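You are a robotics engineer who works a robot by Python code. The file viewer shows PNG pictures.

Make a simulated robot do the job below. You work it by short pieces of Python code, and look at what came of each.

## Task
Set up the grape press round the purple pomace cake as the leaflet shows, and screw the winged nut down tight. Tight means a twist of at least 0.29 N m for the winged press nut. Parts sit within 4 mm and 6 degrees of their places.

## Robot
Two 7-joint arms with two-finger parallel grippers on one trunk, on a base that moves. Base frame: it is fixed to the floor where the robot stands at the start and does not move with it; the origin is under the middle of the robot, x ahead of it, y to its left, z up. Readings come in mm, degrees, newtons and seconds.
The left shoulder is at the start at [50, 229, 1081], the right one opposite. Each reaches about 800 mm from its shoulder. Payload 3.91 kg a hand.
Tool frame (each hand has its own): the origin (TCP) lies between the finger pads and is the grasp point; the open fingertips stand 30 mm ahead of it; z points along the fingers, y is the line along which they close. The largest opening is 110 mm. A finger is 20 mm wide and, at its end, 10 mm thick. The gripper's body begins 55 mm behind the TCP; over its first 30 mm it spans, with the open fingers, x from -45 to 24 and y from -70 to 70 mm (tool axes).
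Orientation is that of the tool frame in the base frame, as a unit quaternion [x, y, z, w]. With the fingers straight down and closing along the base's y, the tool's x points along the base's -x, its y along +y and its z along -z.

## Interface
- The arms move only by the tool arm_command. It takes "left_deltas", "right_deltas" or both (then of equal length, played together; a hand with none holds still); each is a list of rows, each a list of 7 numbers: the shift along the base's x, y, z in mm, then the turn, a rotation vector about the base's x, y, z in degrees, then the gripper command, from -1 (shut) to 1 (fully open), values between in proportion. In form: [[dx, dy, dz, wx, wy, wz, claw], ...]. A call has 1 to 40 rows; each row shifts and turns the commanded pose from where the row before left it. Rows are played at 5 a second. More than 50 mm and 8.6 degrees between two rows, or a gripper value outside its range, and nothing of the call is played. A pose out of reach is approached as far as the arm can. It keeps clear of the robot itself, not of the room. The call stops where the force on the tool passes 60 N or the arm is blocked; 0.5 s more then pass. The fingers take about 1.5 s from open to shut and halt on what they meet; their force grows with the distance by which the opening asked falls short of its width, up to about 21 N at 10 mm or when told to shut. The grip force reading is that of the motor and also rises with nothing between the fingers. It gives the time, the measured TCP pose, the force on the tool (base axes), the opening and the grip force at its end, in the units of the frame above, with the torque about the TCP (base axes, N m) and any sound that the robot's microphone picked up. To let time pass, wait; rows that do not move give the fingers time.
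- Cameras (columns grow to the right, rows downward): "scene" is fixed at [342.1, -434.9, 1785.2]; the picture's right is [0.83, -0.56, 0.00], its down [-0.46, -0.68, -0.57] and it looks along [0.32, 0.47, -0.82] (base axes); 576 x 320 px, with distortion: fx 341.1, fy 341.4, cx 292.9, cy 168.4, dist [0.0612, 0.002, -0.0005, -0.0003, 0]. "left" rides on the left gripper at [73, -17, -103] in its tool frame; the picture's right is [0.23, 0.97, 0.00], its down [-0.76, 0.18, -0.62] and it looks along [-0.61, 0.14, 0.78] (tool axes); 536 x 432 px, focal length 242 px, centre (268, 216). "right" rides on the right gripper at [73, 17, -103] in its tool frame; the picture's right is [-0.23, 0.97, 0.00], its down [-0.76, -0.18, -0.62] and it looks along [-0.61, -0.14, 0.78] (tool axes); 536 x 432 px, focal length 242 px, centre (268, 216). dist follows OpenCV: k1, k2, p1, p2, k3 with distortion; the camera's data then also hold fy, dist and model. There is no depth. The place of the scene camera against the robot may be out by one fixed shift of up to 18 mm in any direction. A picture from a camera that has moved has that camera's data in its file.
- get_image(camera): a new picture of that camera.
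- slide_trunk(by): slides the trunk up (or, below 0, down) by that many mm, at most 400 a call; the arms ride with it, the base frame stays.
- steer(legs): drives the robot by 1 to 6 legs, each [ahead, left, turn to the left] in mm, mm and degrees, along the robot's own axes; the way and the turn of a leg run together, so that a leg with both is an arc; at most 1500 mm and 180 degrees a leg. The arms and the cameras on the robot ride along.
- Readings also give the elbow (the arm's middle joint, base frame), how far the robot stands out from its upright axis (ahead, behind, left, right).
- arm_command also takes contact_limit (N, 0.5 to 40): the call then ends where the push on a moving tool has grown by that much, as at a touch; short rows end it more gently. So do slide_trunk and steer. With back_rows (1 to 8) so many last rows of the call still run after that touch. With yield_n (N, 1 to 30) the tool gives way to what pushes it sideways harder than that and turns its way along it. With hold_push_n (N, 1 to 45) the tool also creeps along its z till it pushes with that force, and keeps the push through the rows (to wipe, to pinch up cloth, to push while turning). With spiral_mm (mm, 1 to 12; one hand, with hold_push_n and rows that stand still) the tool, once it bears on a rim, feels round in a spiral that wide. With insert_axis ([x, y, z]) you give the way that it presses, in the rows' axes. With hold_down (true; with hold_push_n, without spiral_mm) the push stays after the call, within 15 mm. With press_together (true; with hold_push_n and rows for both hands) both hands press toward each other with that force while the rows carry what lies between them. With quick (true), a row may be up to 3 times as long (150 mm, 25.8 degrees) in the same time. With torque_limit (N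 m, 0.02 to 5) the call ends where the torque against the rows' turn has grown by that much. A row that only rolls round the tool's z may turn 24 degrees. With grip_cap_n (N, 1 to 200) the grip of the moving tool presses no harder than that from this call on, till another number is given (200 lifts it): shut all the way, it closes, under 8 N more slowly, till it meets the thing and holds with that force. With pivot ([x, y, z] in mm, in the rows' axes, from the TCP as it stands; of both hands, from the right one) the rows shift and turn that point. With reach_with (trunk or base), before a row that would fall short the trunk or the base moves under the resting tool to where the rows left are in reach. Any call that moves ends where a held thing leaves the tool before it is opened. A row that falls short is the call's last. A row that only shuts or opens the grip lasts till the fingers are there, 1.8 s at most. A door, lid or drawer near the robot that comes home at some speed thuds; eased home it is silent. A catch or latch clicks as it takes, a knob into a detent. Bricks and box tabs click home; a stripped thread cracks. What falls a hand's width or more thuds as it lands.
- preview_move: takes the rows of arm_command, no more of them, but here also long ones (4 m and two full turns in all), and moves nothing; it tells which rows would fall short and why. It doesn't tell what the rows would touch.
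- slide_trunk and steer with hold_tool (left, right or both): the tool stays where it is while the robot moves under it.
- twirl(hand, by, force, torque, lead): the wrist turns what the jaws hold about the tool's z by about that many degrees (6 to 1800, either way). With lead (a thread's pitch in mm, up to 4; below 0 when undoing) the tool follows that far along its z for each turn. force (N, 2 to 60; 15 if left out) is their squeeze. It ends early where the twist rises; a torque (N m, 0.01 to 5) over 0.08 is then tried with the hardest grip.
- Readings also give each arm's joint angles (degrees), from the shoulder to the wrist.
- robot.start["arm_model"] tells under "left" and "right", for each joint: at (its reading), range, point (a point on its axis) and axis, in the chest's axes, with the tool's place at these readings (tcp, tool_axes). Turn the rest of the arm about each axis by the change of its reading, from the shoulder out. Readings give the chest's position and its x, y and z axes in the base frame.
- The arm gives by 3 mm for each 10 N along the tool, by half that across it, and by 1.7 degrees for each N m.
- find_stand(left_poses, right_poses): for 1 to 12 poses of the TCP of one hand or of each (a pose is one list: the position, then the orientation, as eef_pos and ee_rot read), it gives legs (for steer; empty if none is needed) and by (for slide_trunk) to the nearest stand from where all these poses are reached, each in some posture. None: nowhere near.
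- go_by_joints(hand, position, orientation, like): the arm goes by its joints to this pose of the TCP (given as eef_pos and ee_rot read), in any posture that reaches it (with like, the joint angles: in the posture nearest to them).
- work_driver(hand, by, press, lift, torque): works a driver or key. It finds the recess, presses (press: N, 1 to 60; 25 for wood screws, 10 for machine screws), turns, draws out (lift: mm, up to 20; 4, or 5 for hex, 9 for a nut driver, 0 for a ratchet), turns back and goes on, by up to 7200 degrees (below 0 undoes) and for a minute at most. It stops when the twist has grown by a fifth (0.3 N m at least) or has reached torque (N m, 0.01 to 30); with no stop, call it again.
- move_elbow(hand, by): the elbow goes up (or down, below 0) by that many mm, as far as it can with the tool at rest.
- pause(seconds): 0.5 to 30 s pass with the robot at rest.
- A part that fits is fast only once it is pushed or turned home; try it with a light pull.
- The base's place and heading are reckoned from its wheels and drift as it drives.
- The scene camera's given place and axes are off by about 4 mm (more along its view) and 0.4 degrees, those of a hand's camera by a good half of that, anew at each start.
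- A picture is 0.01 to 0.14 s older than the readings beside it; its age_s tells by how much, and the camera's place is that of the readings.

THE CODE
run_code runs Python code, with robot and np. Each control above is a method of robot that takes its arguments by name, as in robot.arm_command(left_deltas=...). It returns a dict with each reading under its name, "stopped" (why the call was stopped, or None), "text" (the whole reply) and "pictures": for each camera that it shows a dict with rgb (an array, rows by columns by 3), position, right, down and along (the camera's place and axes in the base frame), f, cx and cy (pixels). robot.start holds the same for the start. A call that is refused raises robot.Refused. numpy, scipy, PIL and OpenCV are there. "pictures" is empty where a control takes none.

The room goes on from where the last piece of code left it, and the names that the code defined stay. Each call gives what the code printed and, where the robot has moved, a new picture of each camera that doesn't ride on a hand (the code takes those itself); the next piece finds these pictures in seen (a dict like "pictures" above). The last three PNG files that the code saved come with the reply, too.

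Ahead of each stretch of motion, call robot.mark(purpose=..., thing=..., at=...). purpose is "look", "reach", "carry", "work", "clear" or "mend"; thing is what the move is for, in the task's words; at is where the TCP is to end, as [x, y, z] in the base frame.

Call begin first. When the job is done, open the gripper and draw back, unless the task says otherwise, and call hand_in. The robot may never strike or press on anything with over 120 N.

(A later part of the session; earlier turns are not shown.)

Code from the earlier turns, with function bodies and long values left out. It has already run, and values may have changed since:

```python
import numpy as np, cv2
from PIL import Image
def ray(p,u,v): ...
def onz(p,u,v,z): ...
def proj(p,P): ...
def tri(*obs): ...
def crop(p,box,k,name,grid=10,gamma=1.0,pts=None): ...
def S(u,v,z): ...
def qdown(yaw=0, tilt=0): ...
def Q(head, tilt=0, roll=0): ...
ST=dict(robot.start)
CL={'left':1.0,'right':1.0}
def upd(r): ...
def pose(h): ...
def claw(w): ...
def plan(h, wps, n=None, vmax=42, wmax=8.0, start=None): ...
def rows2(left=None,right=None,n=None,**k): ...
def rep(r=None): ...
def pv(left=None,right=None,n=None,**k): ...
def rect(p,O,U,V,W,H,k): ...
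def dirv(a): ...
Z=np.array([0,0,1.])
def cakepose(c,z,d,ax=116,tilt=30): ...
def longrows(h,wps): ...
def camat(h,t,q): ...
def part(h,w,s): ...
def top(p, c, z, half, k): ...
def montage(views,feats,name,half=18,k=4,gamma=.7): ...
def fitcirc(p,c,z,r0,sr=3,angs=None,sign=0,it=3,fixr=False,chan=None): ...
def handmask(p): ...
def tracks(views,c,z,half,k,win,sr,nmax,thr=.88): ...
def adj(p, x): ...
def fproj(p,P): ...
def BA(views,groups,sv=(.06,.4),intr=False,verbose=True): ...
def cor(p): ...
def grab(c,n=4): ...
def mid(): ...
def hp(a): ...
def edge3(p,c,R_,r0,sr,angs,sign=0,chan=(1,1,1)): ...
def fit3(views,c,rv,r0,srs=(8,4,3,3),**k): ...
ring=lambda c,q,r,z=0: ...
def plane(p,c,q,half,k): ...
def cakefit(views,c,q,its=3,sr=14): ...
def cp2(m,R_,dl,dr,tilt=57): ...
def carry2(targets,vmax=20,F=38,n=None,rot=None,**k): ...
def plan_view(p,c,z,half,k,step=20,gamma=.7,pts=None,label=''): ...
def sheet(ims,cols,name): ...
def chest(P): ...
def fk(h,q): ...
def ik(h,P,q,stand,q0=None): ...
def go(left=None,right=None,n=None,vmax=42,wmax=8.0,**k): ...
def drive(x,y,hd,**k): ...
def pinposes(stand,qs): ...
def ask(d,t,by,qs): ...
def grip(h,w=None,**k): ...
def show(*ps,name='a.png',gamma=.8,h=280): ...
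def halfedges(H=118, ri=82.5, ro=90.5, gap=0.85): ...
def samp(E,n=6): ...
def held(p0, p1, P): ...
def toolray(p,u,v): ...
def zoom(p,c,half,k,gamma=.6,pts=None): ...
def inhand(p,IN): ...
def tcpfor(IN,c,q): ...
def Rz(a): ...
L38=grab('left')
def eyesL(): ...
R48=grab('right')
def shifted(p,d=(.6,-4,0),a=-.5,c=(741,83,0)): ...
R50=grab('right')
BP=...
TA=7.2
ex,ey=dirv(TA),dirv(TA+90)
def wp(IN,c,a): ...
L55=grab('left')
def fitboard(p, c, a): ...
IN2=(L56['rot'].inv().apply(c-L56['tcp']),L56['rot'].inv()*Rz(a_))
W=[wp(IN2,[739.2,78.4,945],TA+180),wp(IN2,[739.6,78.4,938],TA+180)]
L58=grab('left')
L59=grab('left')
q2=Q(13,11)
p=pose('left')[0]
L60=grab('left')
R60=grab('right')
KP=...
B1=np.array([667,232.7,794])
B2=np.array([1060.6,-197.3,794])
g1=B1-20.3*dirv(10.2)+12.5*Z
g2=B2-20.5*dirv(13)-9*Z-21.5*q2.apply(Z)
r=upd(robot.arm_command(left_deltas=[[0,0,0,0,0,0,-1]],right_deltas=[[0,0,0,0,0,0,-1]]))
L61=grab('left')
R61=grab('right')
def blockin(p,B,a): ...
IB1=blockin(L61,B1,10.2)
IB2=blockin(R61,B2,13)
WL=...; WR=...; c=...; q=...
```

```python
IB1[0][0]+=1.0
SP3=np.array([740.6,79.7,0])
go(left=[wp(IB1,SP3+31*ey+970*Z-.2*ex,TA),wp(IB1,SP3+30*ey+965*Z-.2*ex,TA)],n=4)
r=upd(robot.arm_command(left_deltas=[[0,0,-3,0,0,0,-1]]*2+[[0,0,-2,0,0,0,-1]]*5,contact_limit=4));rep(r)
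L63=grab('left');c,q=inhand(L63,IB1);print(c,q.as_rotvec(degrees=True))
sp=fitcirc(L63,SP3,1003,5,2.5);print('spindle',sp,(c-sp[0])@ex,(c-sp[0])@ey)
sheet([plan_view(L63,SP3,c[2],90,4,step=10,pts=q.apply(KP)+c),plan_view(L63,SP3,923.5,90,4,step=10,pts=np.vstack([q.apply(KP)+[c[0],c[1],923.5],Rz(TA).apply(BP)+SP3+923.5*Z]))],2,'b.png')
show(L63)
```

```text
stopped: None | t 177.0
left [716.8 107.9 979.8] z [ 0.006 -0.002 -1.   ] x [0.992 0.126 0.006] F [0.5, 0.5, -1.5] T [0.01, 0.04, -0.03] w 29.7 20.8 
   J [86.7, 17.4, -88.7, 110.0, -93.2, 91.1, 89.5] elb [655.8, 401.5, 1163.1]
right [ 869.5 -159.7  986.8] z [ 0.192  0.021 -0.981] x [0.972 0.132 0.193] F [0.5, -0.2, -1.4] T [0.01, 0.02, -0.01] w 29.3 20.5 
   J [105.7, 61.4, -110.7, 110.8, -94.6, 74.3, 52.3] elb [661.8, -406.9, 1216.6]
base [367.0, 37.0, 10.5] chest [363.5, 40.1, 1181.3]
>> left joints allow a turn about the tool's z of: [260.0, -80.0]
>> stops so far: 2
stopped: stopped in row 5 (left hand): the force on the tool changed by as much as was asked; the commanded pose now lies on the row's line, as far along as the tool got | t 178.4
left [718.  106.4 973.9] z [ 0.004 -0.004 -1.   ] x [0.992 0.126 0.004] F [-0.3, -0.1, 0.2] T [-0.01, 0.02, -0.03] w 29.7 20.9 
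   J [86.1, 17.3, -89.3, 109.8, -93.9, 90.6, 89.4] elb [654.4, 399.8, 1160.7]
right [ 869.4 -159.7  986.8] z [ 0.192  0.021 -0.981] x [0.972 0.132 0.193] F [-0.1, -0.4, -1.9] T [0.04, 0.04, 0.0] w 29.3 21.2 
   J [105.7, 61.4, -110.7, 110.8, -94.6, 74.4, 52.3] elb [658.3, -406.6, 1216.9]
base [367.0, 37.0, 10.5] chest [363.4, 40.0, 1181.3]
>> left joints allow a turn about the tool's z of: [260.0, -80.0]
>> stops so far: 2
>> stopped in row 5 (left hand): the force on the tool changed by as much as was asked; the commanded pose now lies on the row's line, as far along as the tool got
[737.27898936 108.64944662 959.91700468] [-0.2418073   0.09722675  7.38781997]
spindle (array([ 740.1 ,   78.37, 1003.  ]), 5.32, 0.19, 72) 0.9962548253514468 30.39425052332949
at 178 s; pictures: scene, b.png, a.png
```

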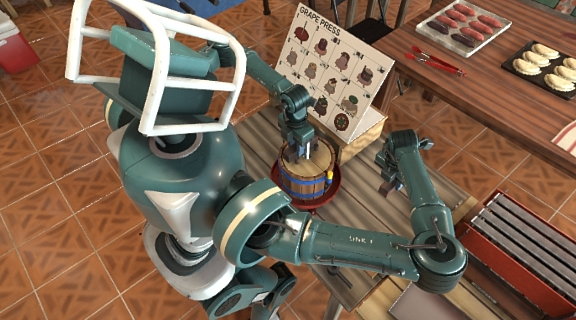

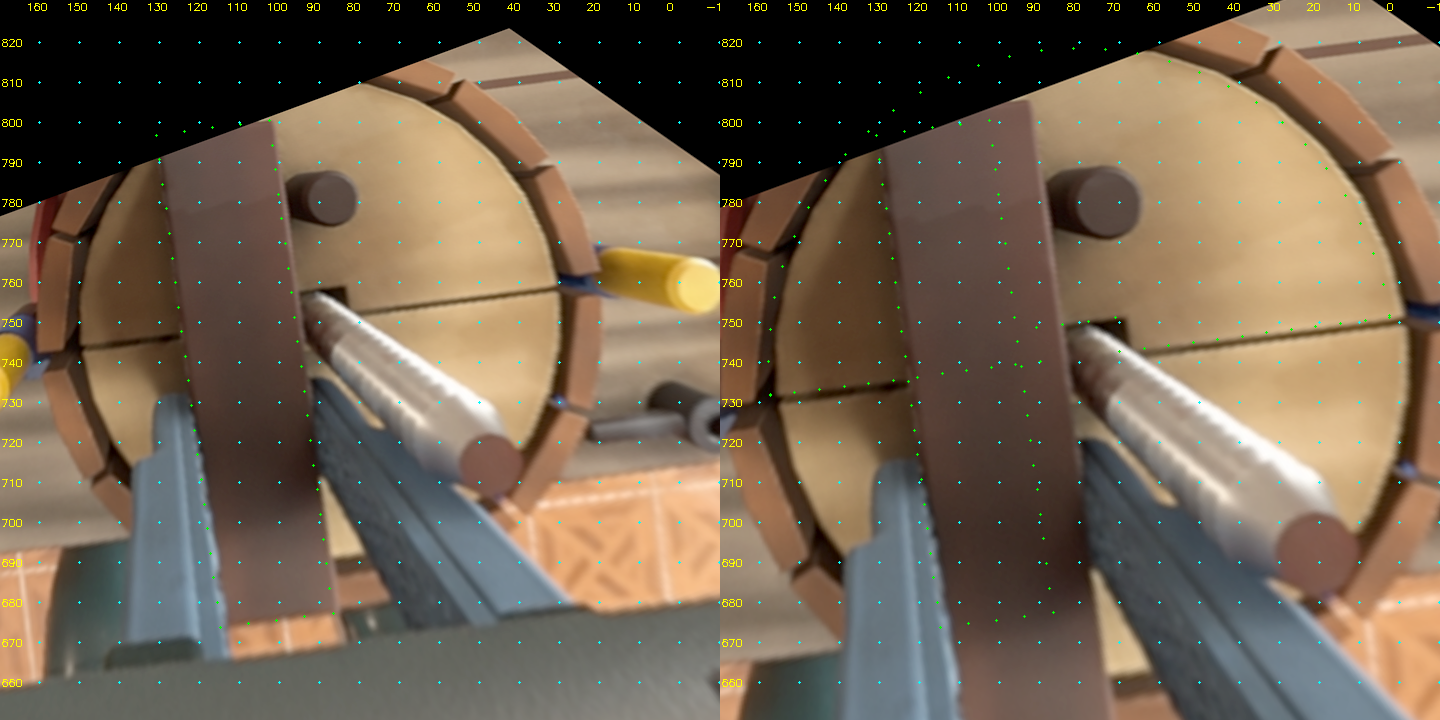

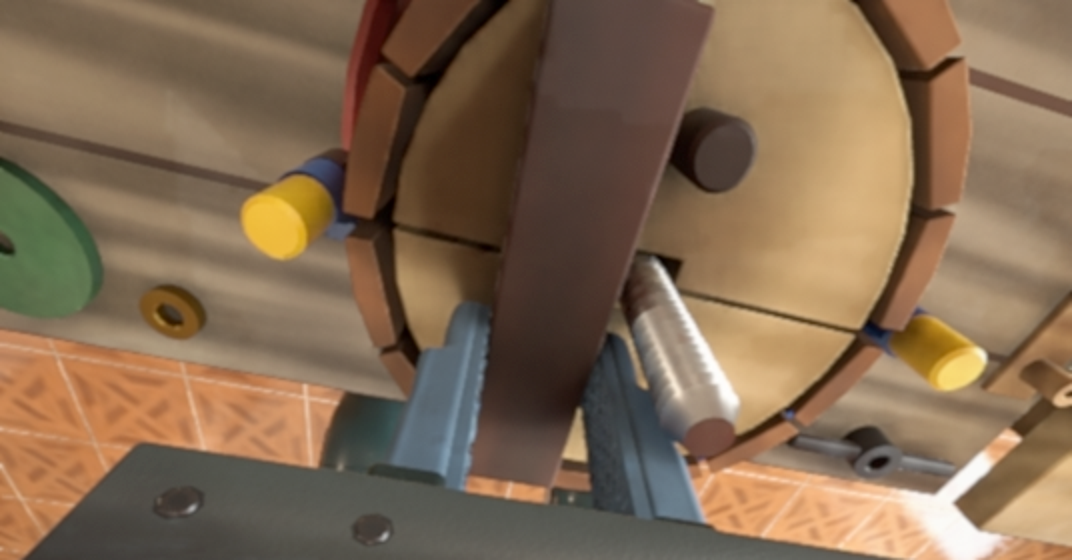

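```python
print(pose('left'),pose('right'),CL)
print(IB2, SP3, TA, ex, ey)
```

```text
(array([717.64, 106.23, 973.66]), Rotation.from_matrix(array([[ 0.99211795,  0.12518847,  0.00546161],
                            [ 0.12520937, -0.99212356, -0.00366749],
                            [ 0.00495946,  0.00432242, -0.99997836]]))) (array([ 869.4, -159.7,  986.8]), Rotation.from_matrix(array([[ 0.97220297,  0.13384295,  0.19211311],
                            [ 0.13229089, -0.99098967,  0.02094277],
                            [ 0.19318515,  0.00505419, -0.9811493 ]]))) {'left': -1.0, 'right': -1.0}
(array([22.64645198,  0.        , 16.37535303]), Rotation.from_matrix(array([[ 9.82657289e-01, -5.57557482e-03,  1.85347151e-01],
                            [-5.74684989e-03, -9.99983412e-01,  3.86850291e-04],
                            [ 1.85341919e-01, -1.44530351e-03, -9.82673030e-01]]))) [740.6  79.7   0. ] 7.2 [0.9921147  0.12533323 0.        ] [-0.12533323  0.9921147   0.        ]
at 178 s; pictures: none, as the robot has not moved
```

```python
L70=grab('left');R70=grab('right');S70=grab('scene')
show(L70,R70,h=432,name='a.png')
Image.fromarray(S70['rgb']).resize((1728,960),Image.BICUBIC).save('b.png')
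rep()
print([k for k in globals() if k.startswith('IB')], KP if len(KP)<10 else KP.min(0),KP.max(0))
```

```text
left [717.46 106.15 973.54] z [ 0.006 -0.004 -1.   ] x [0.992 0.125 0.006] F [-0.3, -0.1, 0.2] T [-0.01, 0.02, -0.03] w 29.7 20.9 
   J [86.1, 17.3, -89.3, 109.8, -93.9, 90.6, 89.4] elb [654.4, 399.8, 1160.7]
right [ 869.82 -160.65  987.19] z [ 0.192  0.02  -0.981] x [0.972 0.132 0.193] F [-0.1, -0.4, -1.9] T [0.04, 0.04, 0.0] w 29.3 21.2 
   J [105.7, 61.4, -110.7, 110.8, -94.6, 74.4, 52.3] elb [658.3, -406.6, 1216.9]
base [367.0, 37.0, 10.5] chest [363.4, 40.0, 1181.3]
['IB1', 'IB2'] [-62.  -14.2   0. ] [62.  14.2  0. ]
at 178 s; pictures: a.png, b.png
```

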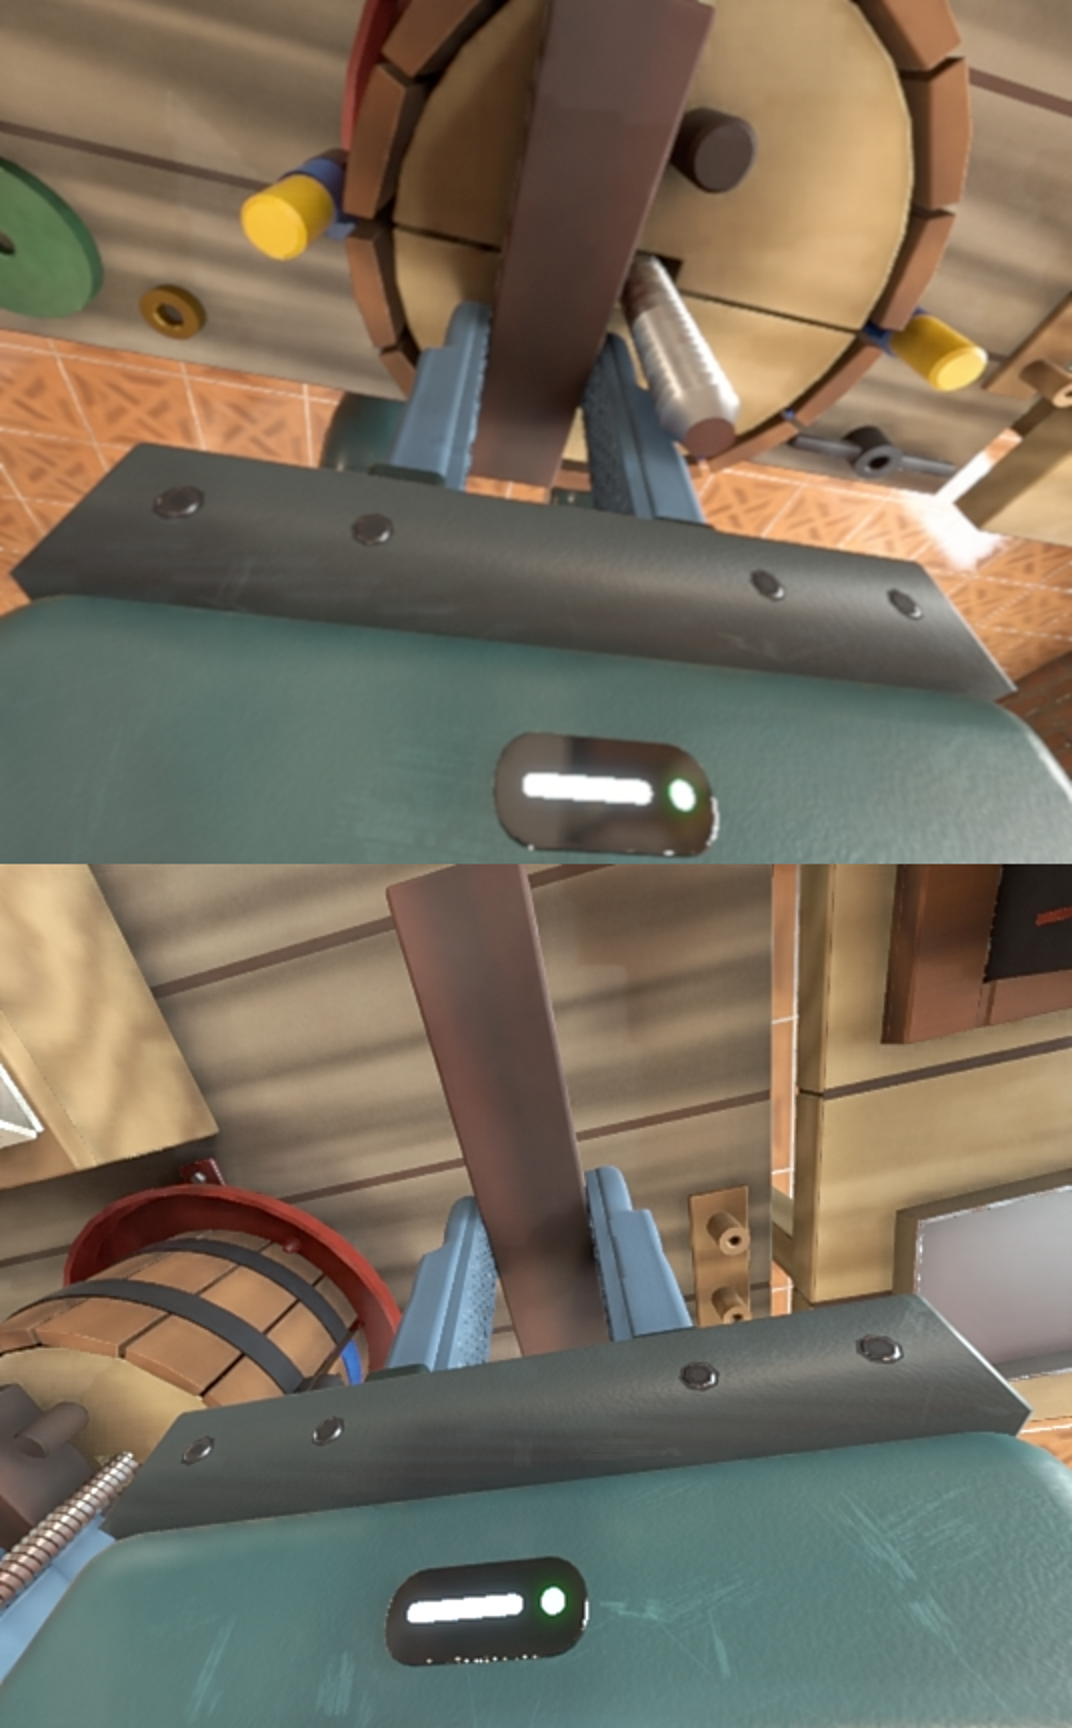

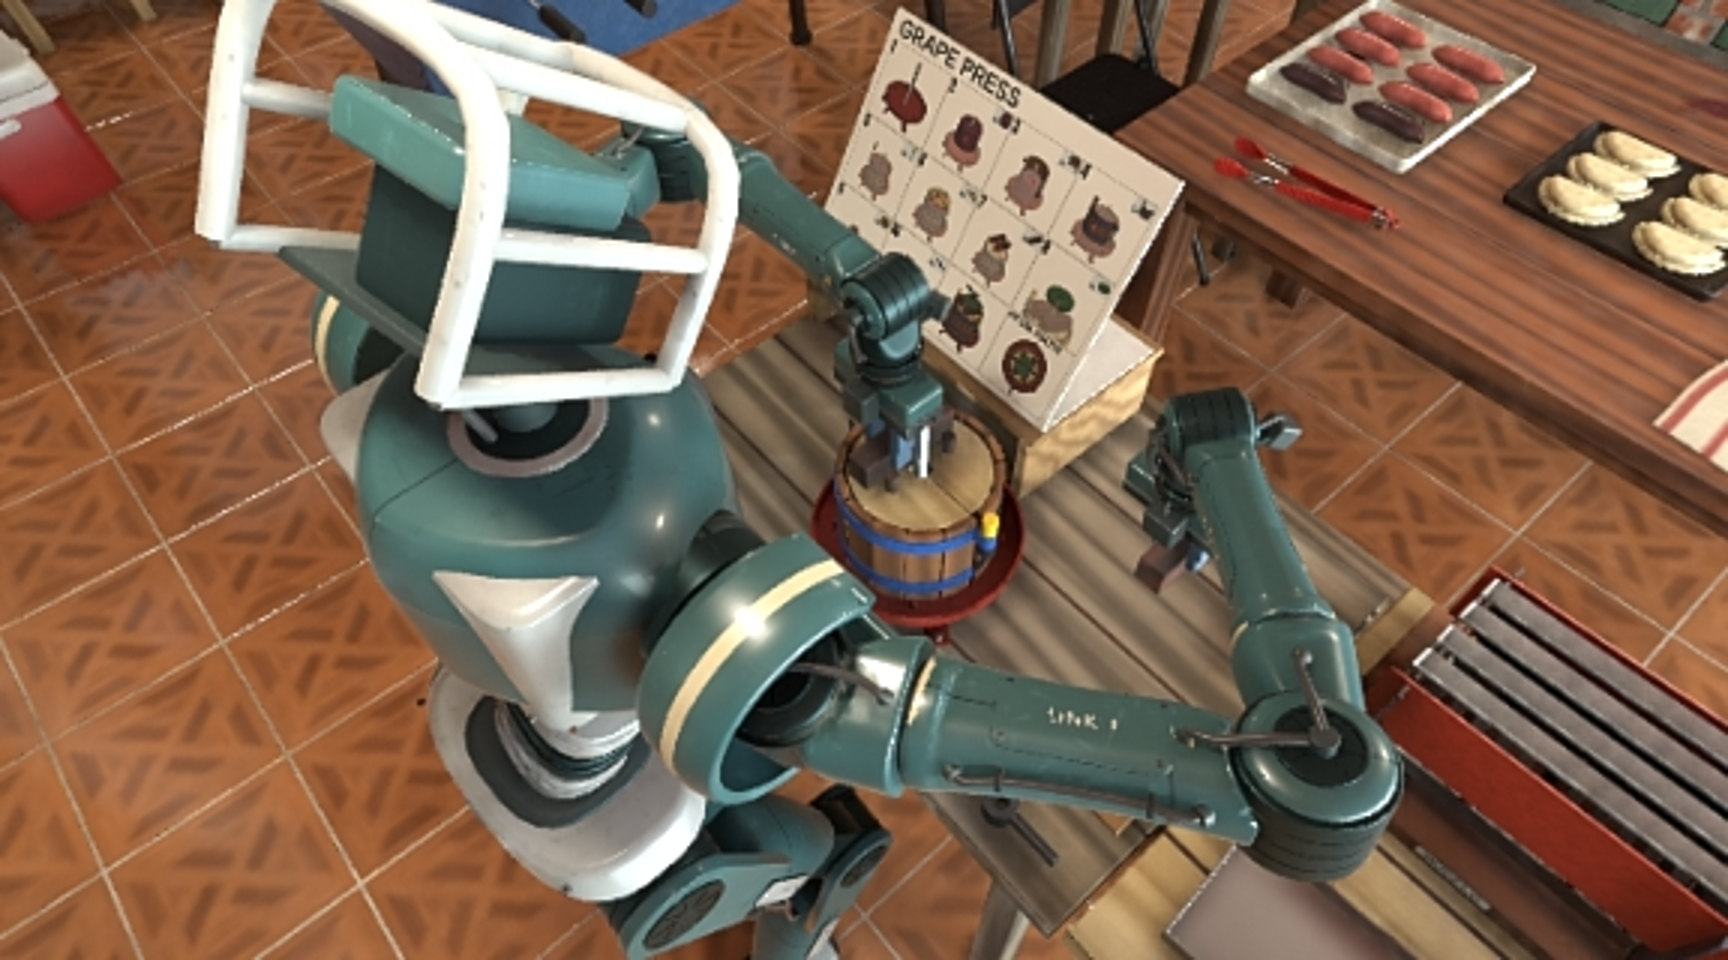

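```python
pl,_=pose('left')
robot.mark(purpose='clear',thing='block',at=[float(x) for x in pl+[0,0,45]])
grip('left',37)
L71=grab('left')
show(L70,L71,name='a.png')
```

```text
stopped: None | t 179.1
left [718.  106.4 973.8] z [ 0.004 -0.004 -1.   ] x [0.992 0.126 0.004] F [-0.2, 0.8, 0.1] T [-0.04, 0.01, 0.01] w 36.5 0.0 
   J [86.1, 17.3, -89.3, 109.8, -93.9, 90.6, 89.4] elb [654.4, 399.8, 1160.7]
right [ 869.5 -159.7  986.9] z [ 0.192  0.021 -0.981] x [0.972 0.132 0.193] F [-0.3, -0.2, -1.0] T [-0.02, 0.02, 0.02] w 29.3 20.9 
   J [105.7, 61.4, -110.7, 110.8, -94.6, 74.3, 52.3] elb [659.1, -403.9, 1217.5]
base [367.0, 37.0, 10.5] chest [363.4, 40.0, 1181.3]
>> left joints allow a turn about the tool's z of: [260.0, -80.0]
>> stops so far: 2
at 179 s; pictures: scene, a.png
```

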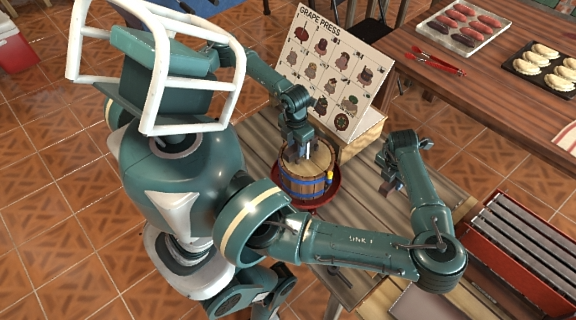

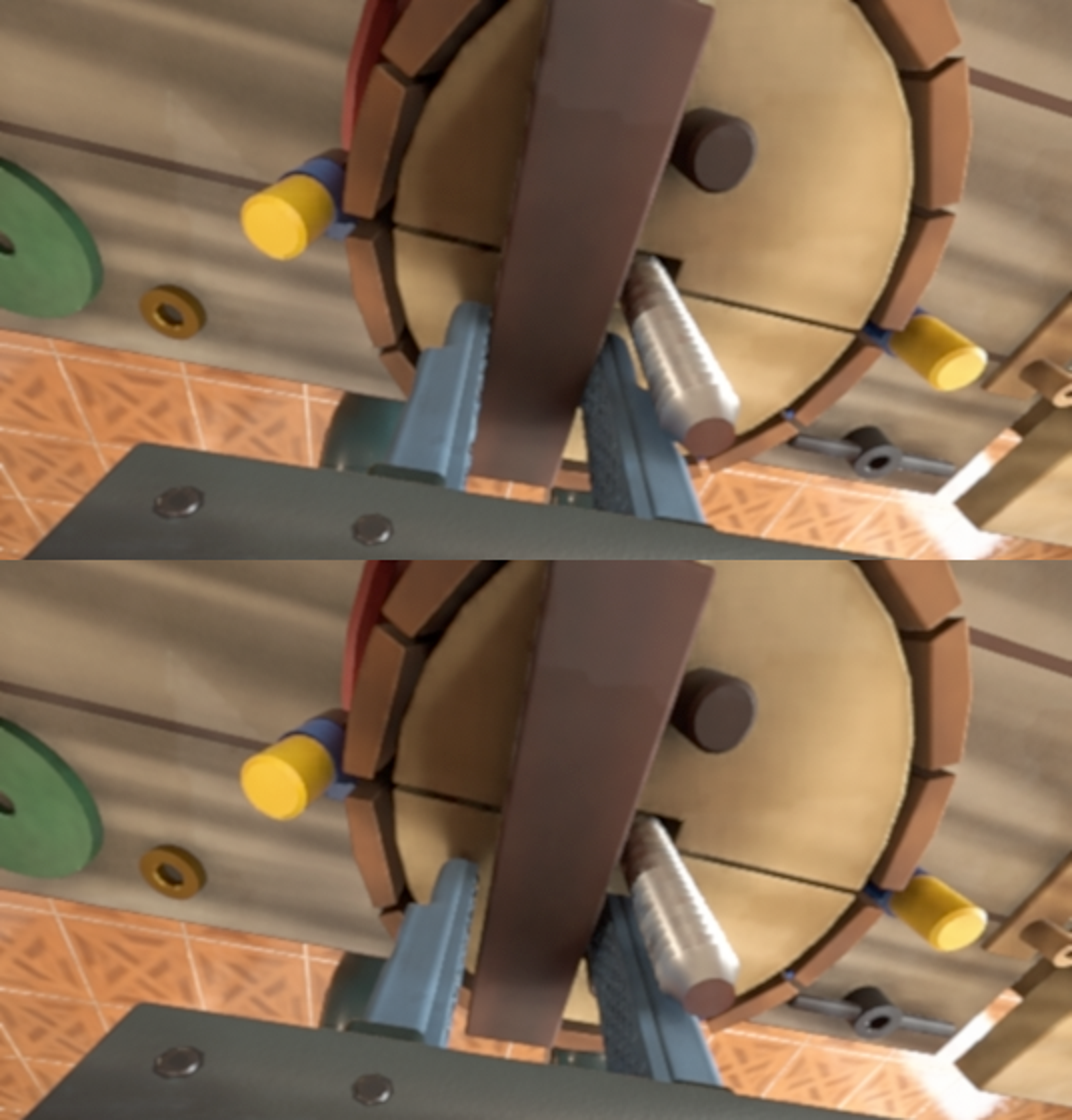

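```python
for nm in ('L55','L60','L62','L70'):
    p=globals()[nm]
    for z in (770,774):
        print(nm,p['position'].round(0),z,fitcirc(p,(586,403),z,50,5),fitcirc(p,(568,312),z,18,4))
PL=np.array([586,403,0.])
pl,ql=pose('left')
Lw=[(pl+[0,0,38],Q(7.2),None),(pl+[-10,70,48],Q(10),None),(PL+[30,-60,950],Q(20),1.0),(PL+[0,0,865],Q(25),1.0)]
Rw=[wp(IB2,SP3-48*ey+992*Z,TA)]
print(Rw)
pv(left=Lw,right=Rw)
pv(left=Lw+[(PL+[0,0,793],Q(25),1.0)])
```

```text
L55 [639. 338. 966.] 770 (array([584.53, 406.52, 770.  ]), 50.45, 0.1, 26) None
L55 [639. 338. 966.] 774 (array([585.62, 405.14, 774.  ]), 49.44, 0.08, 26) None
L60 [711. 262. 956.] 770 (array([583.01, 404.55, 770.  ]), 50.27, 0.11, 42) (array([565.73, 310.56, 770.  ]), 18.05, 0.1, 72)
L60 [711. 262. 956.] 774 (array([585.77, 401.47, 774.  ]), 49.18, 0.14, 42) (array([568.87, 309.51, 774.  ]), 17.66, 0.1, 72)
L62 [ 783.  149. 1089.] 770 (array([584.45, 405.22, 770.  ]), 50.11, 0.19, 47) (array([567.24, 311.57, 770.  ]), 18.02, 0.2, 70)
L62 [ 783.  149. 1089.] 774 (array([586.92, 402.02, 774.  ]), 49.49, 0.19, 47) (array([569.94, 309.52, 774.  ]), 17.8, 0.2, 70)
L70 [ 784.  131. 1075.] 770 (array([583.5 , 404.73, 770.  ]), 50.09, 0.14, 35) (array([566.38, 311.14, 770.  ]), 18.04, 0.12, 71)
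L70 [ 784.  131. 1075.] 774 (array([586.12, 401.22, 774.  ]), 49.5, 0.11, 34) (array([569.23, 308.76, 774.  ]), 17.8, 0.11, 70)
[(array([ 721.50787227,   29.05772679, 1003.89416243]), Rotation.from_matrix(array([[ 9.75607547e-01,  1.19629620e-01,  1.84061587e-01],
                            [ 1.17628006e-01, -9.92818515e-01,  2.17955952e-02],
                            [ 1.85347151e-01,  3.86850291e-04, -9.82673030e-01]])), None)]
13 rows: every row is in reach
14 rows: every row is in reach
at 179 s; pictures: scene
```

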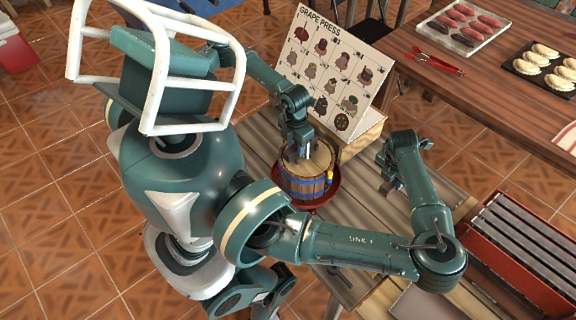

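```python
PL=np.array([584.3,405,0.])
pl,ql=pose('left')
Lw=[(pl+[0,0,38],Q(7.2),None),(pl+[-10,70,48],Q(10),None),(PL+[30,-60,950],Q(20),1.0),(PL+[0,0,850],Q(25),1.0)]
Rw=[(np.array([815,-110,1003.]),None,None),wp(IB2,SP3-46*ey+990*Z,TA)]
robot.mark(purpose='carry',thing='second block (left hand reaches for the green plate)',at=[float(x) for x in Rw[-1][0]])
go(left=Lw,right=Rw)
L72=grab('left');R72=grab('right')
show(L72,R72,name='a.png')
print(fitcirc(R72,SP3,1003,5,2.5))
for z in (768,770,772): print(z,fitcirc(L72,PL,z,50,4),fitcirc(L72,(566.5,311),z,18,4))
```

```text
stopped: None | t 182.1
left [586.4 404.9 849. ] z [ 0.003  0.003 -1.   ] x [0.908 0.42  0.004] F [-0.2, -0.3, 0.0] T [0.02, 0.01, -0.03] w 110.1 0.1 
   J [65.1, 81.9, -96.6, 131.7, -114.8, 69.6, 68.9] elb [374.6, 583.9, 1152.6]
right [ 720.7   31.3 1000.9] z [ 0.188  0.023 -0.982] x [0.975 0.12  0.189] F [-1.1, -1.2, -1.3] T [-0.05, 0.0, -0.02] w 29.3 20.8 
   J [106.1, 29.6, -103.9, 127.3, -93.1, 79.0, 100.6] elb [743.4, -264.2, 1253.8]
base [367.0, 37.0, 10.5] chest [363.4, 40.0, 1181.0]
>> left joints allow a turn about the tool's z of: [240.0, -100.0]
>> right joints allow a turn about the tool's z of: [70.0, -270.0]
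>> stops so far: 2
(array([ 741.13,   80.07, 1003.  ]), 4.98, 0.1, 72)
768 (array([584.2 , 403.68, 768.  ]), 50.81, 0.17, 72) (array([566.74, 309.35, 768.  ]), 18.37, 0.19, 71)
770 (array([584.85, 404.17, 770.  ]), 50.26, 0.15, 72) (array([567.57, 310.88, 770.  ]), 18.16, 0.2, 71)
772 (array([585.5 , 404.67, 772.  ]), 49.7, 0.13, 72) (array([568.41, 312.4 , 772.  ]), 17.96, 0.2, 71)
at 182 s; pictures: scene, a.png
```

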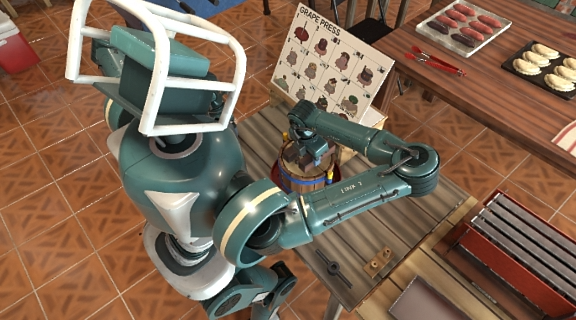

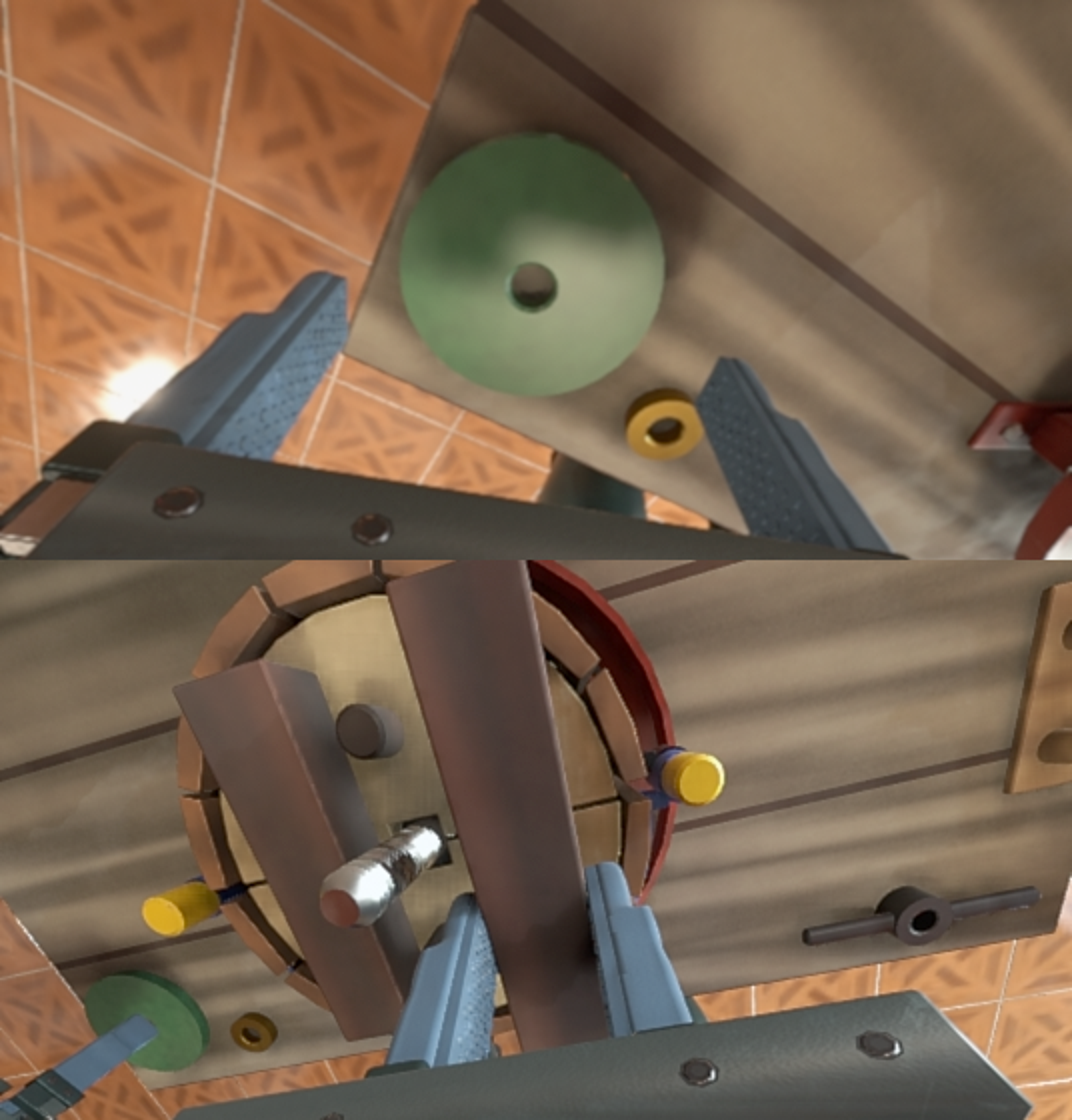

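```python
def blk(c,q,h=0):
    pts=[]
    for s in np.linspace(-62,62,20):
        for t in(-14.2,14.2): pts.append([s,t,-h])
    for t in np.linspace(-14.2,14.2,6):
        for s in(-62,62): pts.append([s,t,-h])
    return c+q.apply(np.array(pts))
c2,q2=inhand(R72,IB2);print(c2,q2.as_euler('xyz',degrees=True), (c2-SP3)@ex,(c2-SP3)@ey)
c1=SP3+1*ex+30.4*ey+959.5*Z
pts=np.vstack([blk(c2,q2),blk(c1,Rz(7.4)),blk(c1,Rz(7.4),36)])
crop(R72,(60,0,330,260),4,'a.png',grid=0,gamma=.7,pts=pts)
crop(L72,(190,60,370,240),6,'b.png',grid=10,gamma=.7)
for z in (770,772): print(fitcirc(L72,(585,404.3),z,8.5,3),fitcirc(L72,(567.6,311),z,7.5,2))
```

```text
[746.59522442  33.71241488 990.06151459] [-0.10657557 -0.19067889  7.39557605] 0.18417753511181692 -46.37636013883214
(array([584.79, 404.15, 770.  ]), 9.99, 0.1, 72) (array([568.19, 310.88, 770.  ]), 8.29, 0.18, 72)
(array([585.43, 404.63, 772.  ]), 9.88, 0.1, 72) (array([569.02, 312.41, 772.  ]), 8.2, 0.15, 72)
at 182 s; pictures: a.png, b.png
```

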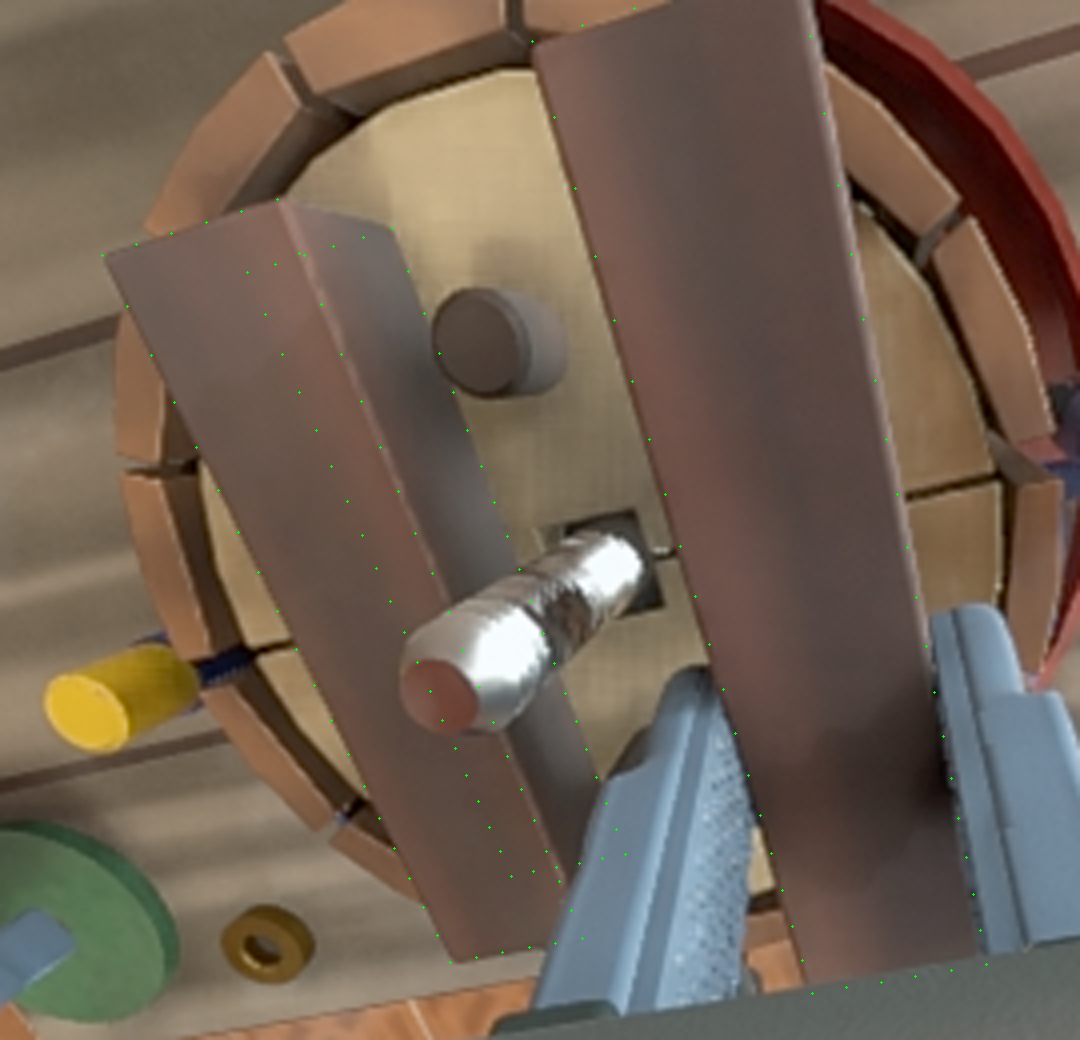

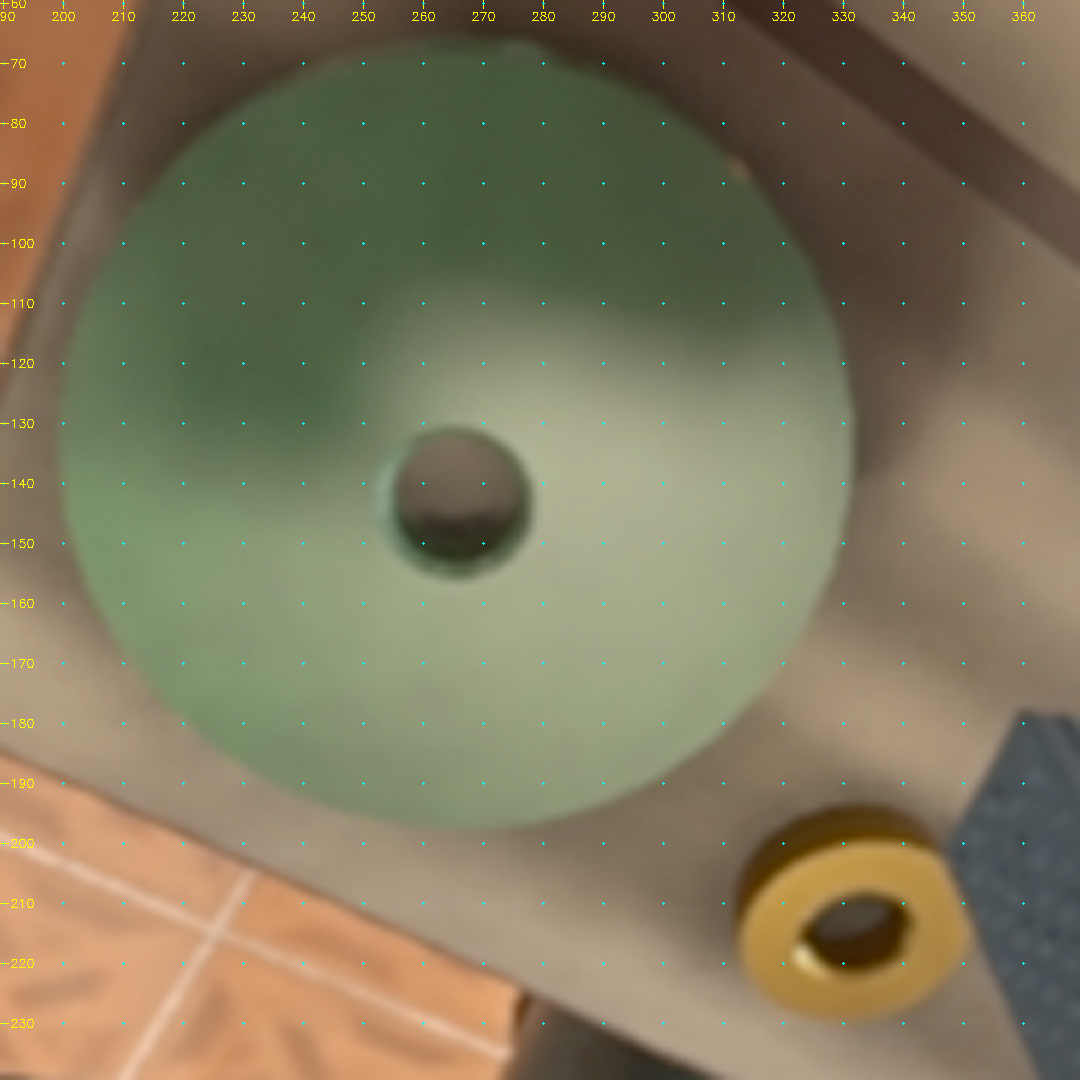

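```python
SP4=np.array([740.9,79.9,0]);PL=np.array([585.0,404.3,0])
w1=wp(IB2,SP4-31*ey+980*Z,TA);w2=wp(IB2,SP4-30.2*ey+966*Z,TA)
robot.mark(purpose='carry',thing='second block',at=[float(x) for x in w2[0]-6*Z])
go(right=[w1,w2],left=[(PL+808*Z,Q(25),1.0)],n=5)
R73=grab('right');L73=grab('left')
s=fitcirc(R73,SP3,1003,5,2.5);print(s)
c2,q2=inhand(R73,IB2);print(c2,q2.as_euler('xyz',degrees=True), (c2-s[0])@ex,(c2-s[0])@ey)
for z in (768,770,772): print(z,fitcirc(L73,PL,z,50,3,angs=list(range(-30,81,5))+list(range(150,261,5))),fitcirc(L73,PL,z,10,2))
show(L73,R73)
```

```text
stopped: None | t 183.6
left [582.5 405.4 808.5] z [ 0.002  0.002 -1.   ] x [0.905 0.425 0.002] F [-0.2, 0.2, 0.4] T [-0.01, -0.02, -0.04] w 110.1 0.1 
   J [60.0, 78.9, -99.2, 127.5, -120.6, 64.2, 71.1] elb [383.7, 583.7, 1136.6]
right [720.1  47.2 977.6] z [ 0.186  0.019 -0.982] x [0.976 0.113 0.187] F [0.5, 0.8, -0.9] T [-0.03, 0.03, 0.0] w 29.3 21.4 
   J [103.0, 25.8, -105.7, 125.1, -96.8, 77.7, 103.4] elb [752.0, -239.9, 1238.8]
base [367.0, 37.0, 10.5] chest [363.3, 40.1, 1181.0]
>> left joints allow a turn about the tool's z of: [240.0, -100.0]
>> right joints allow a turn about the tool's z of: [70.0, -270.0]
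>> stops so far: 2
(array([ 741.63,   79.92, 1003.  ]), 4.9, 0.09, 71)
[745.02245926  49.50336344 965.76812256] [-0.1724165  -0.06961392  6.89677718] -0.44650670762263717 -30.601980186617908
768 (array([583.88, 402.94, 768.  ]), 51.25, 0.2, 46) (array([585.05, 402.52, 768.  ]), 9.4, 0.3, 70)
770 (array([584.64, 403.62, 770.  ]), 50.53, 0.2, 46) (array([585.48, 402.86, 770.  ]), 9.38, 0.35, 72)
772 (array([585.41, 404.23, 772.  ]), 49.79, 0.19, 46) (array([586.26, 403.52, 772.  ]), 9.25, 0.36, 72)
at 184 s; pictures: scene, a.png
```

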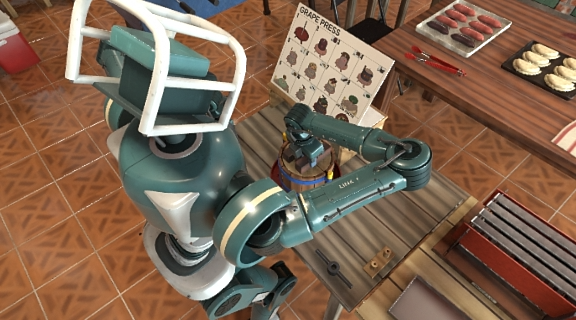

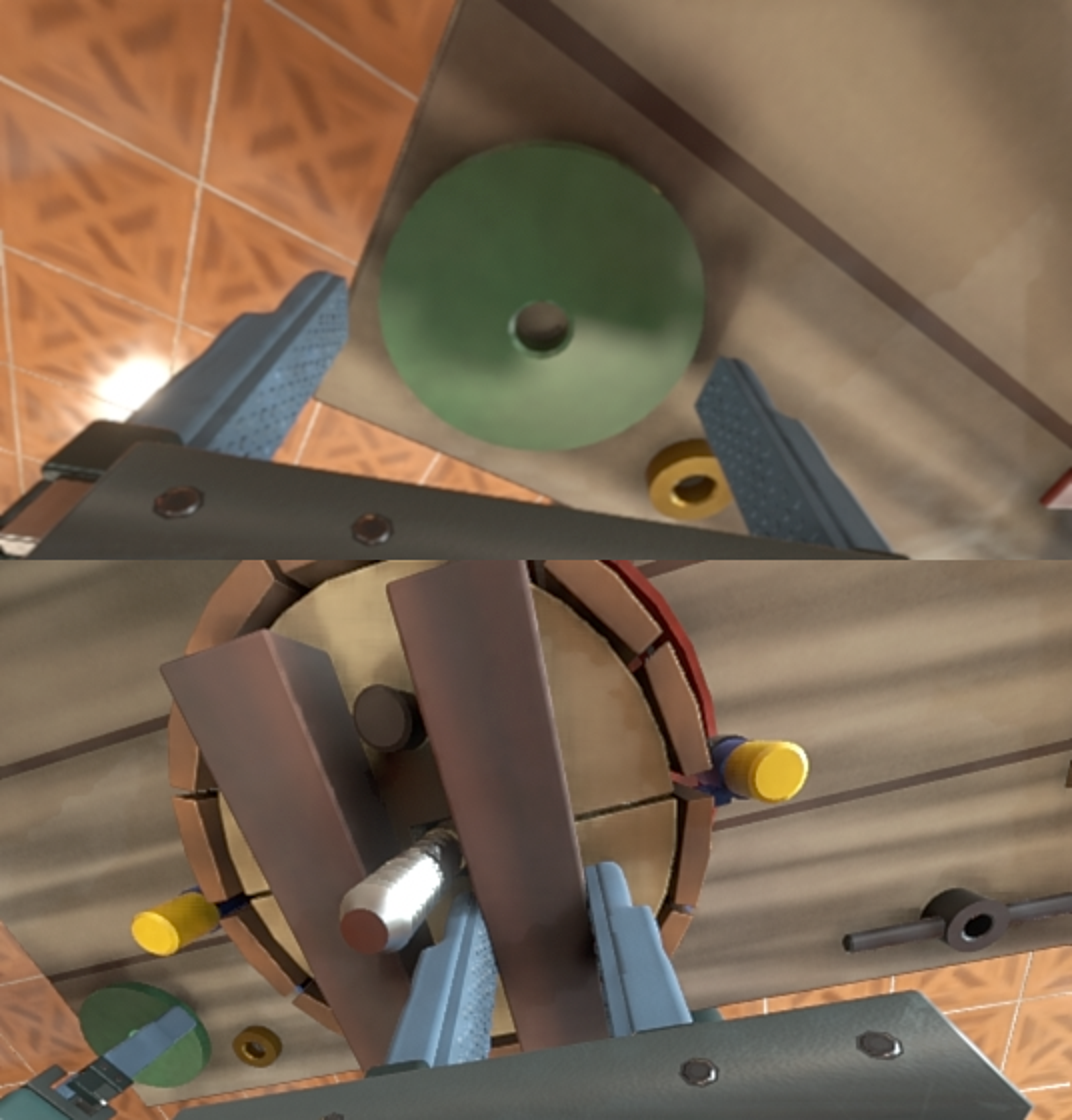

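```python
rows=[[0.2,0.3,-3,0,0,0.2,-1]]+[[0,0,-1.5,0,0,0,-1]]*6
r=upd(robot.arm_command(right_deltas=rows,contact_limit=3));rep(r)
R74=grab('right')
s=fitcirc(R74,SP3,1003,5,2.5);print(s)
c2,q2=inhand(R74,IB2);print(c2,q2.as_euler('xyz',degrees=True), (c2-s[0])@ex,(c2-s[0])@ey)
pts=np.vstack([blk(c2,q2),blk(c1,Rz(7.4))])
crop(R74,(60,0,330,260),4,'a.png',grid=0,gamma=.7,pts=pts)
```

```text
stopped: stopped in row 5 (right hand): the force on the tool changed by as much as was asked; the commanded pose now lies on the row's line, as far along as the tool got | t 185.1
left [582.4 405.5 808.7] z [ 0.002  0.002 -1.   ] x [0.905 0.425 0.002] F [0.4, 0.3, 0.6] T [0.0, -0.01, 0.0] w 110.1 0.2 
   J [60.0, 78.9, -99.2, 127.5, -120.6, 64.2, 71.1] elb [383.7, 583.7, 1136.6]
right [719.3  46.1 971.9] z [ 0.186  0.019 -0.982] x [0.976 0.113 0.187] F [0.8, -0.1, 0.4] T [0.05, 0.1, 0.0] w 29.3 20.6 
   J [102.3, 25.7, -106.2, 124.9, -97.8, 77.3, 103.6] elb [753.6, -238.7, 1234.6]
base [367.0, 37.0, 10.5] chest [363.3, 40.1, 1181.0]
>> right joints allow a turn about the tool's z of: [70.0, -270.0]
>> stops so far: 2
>> stopped in row 5 (right hand): the force on the tool changed by as much as was asked; the commanded pose now lies on the row's line, as far along as the tool got
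(array([ 740.52,   79.34, 1003.  ]), 4.94, 0.09, 72)
[744.53818501  48.72477124 960.53971361] [-0.15387852 -0.03560147  6.91696813] 0.149394808964983 -30.877430653034846
at 185 s; pictures: scene, a.png
```

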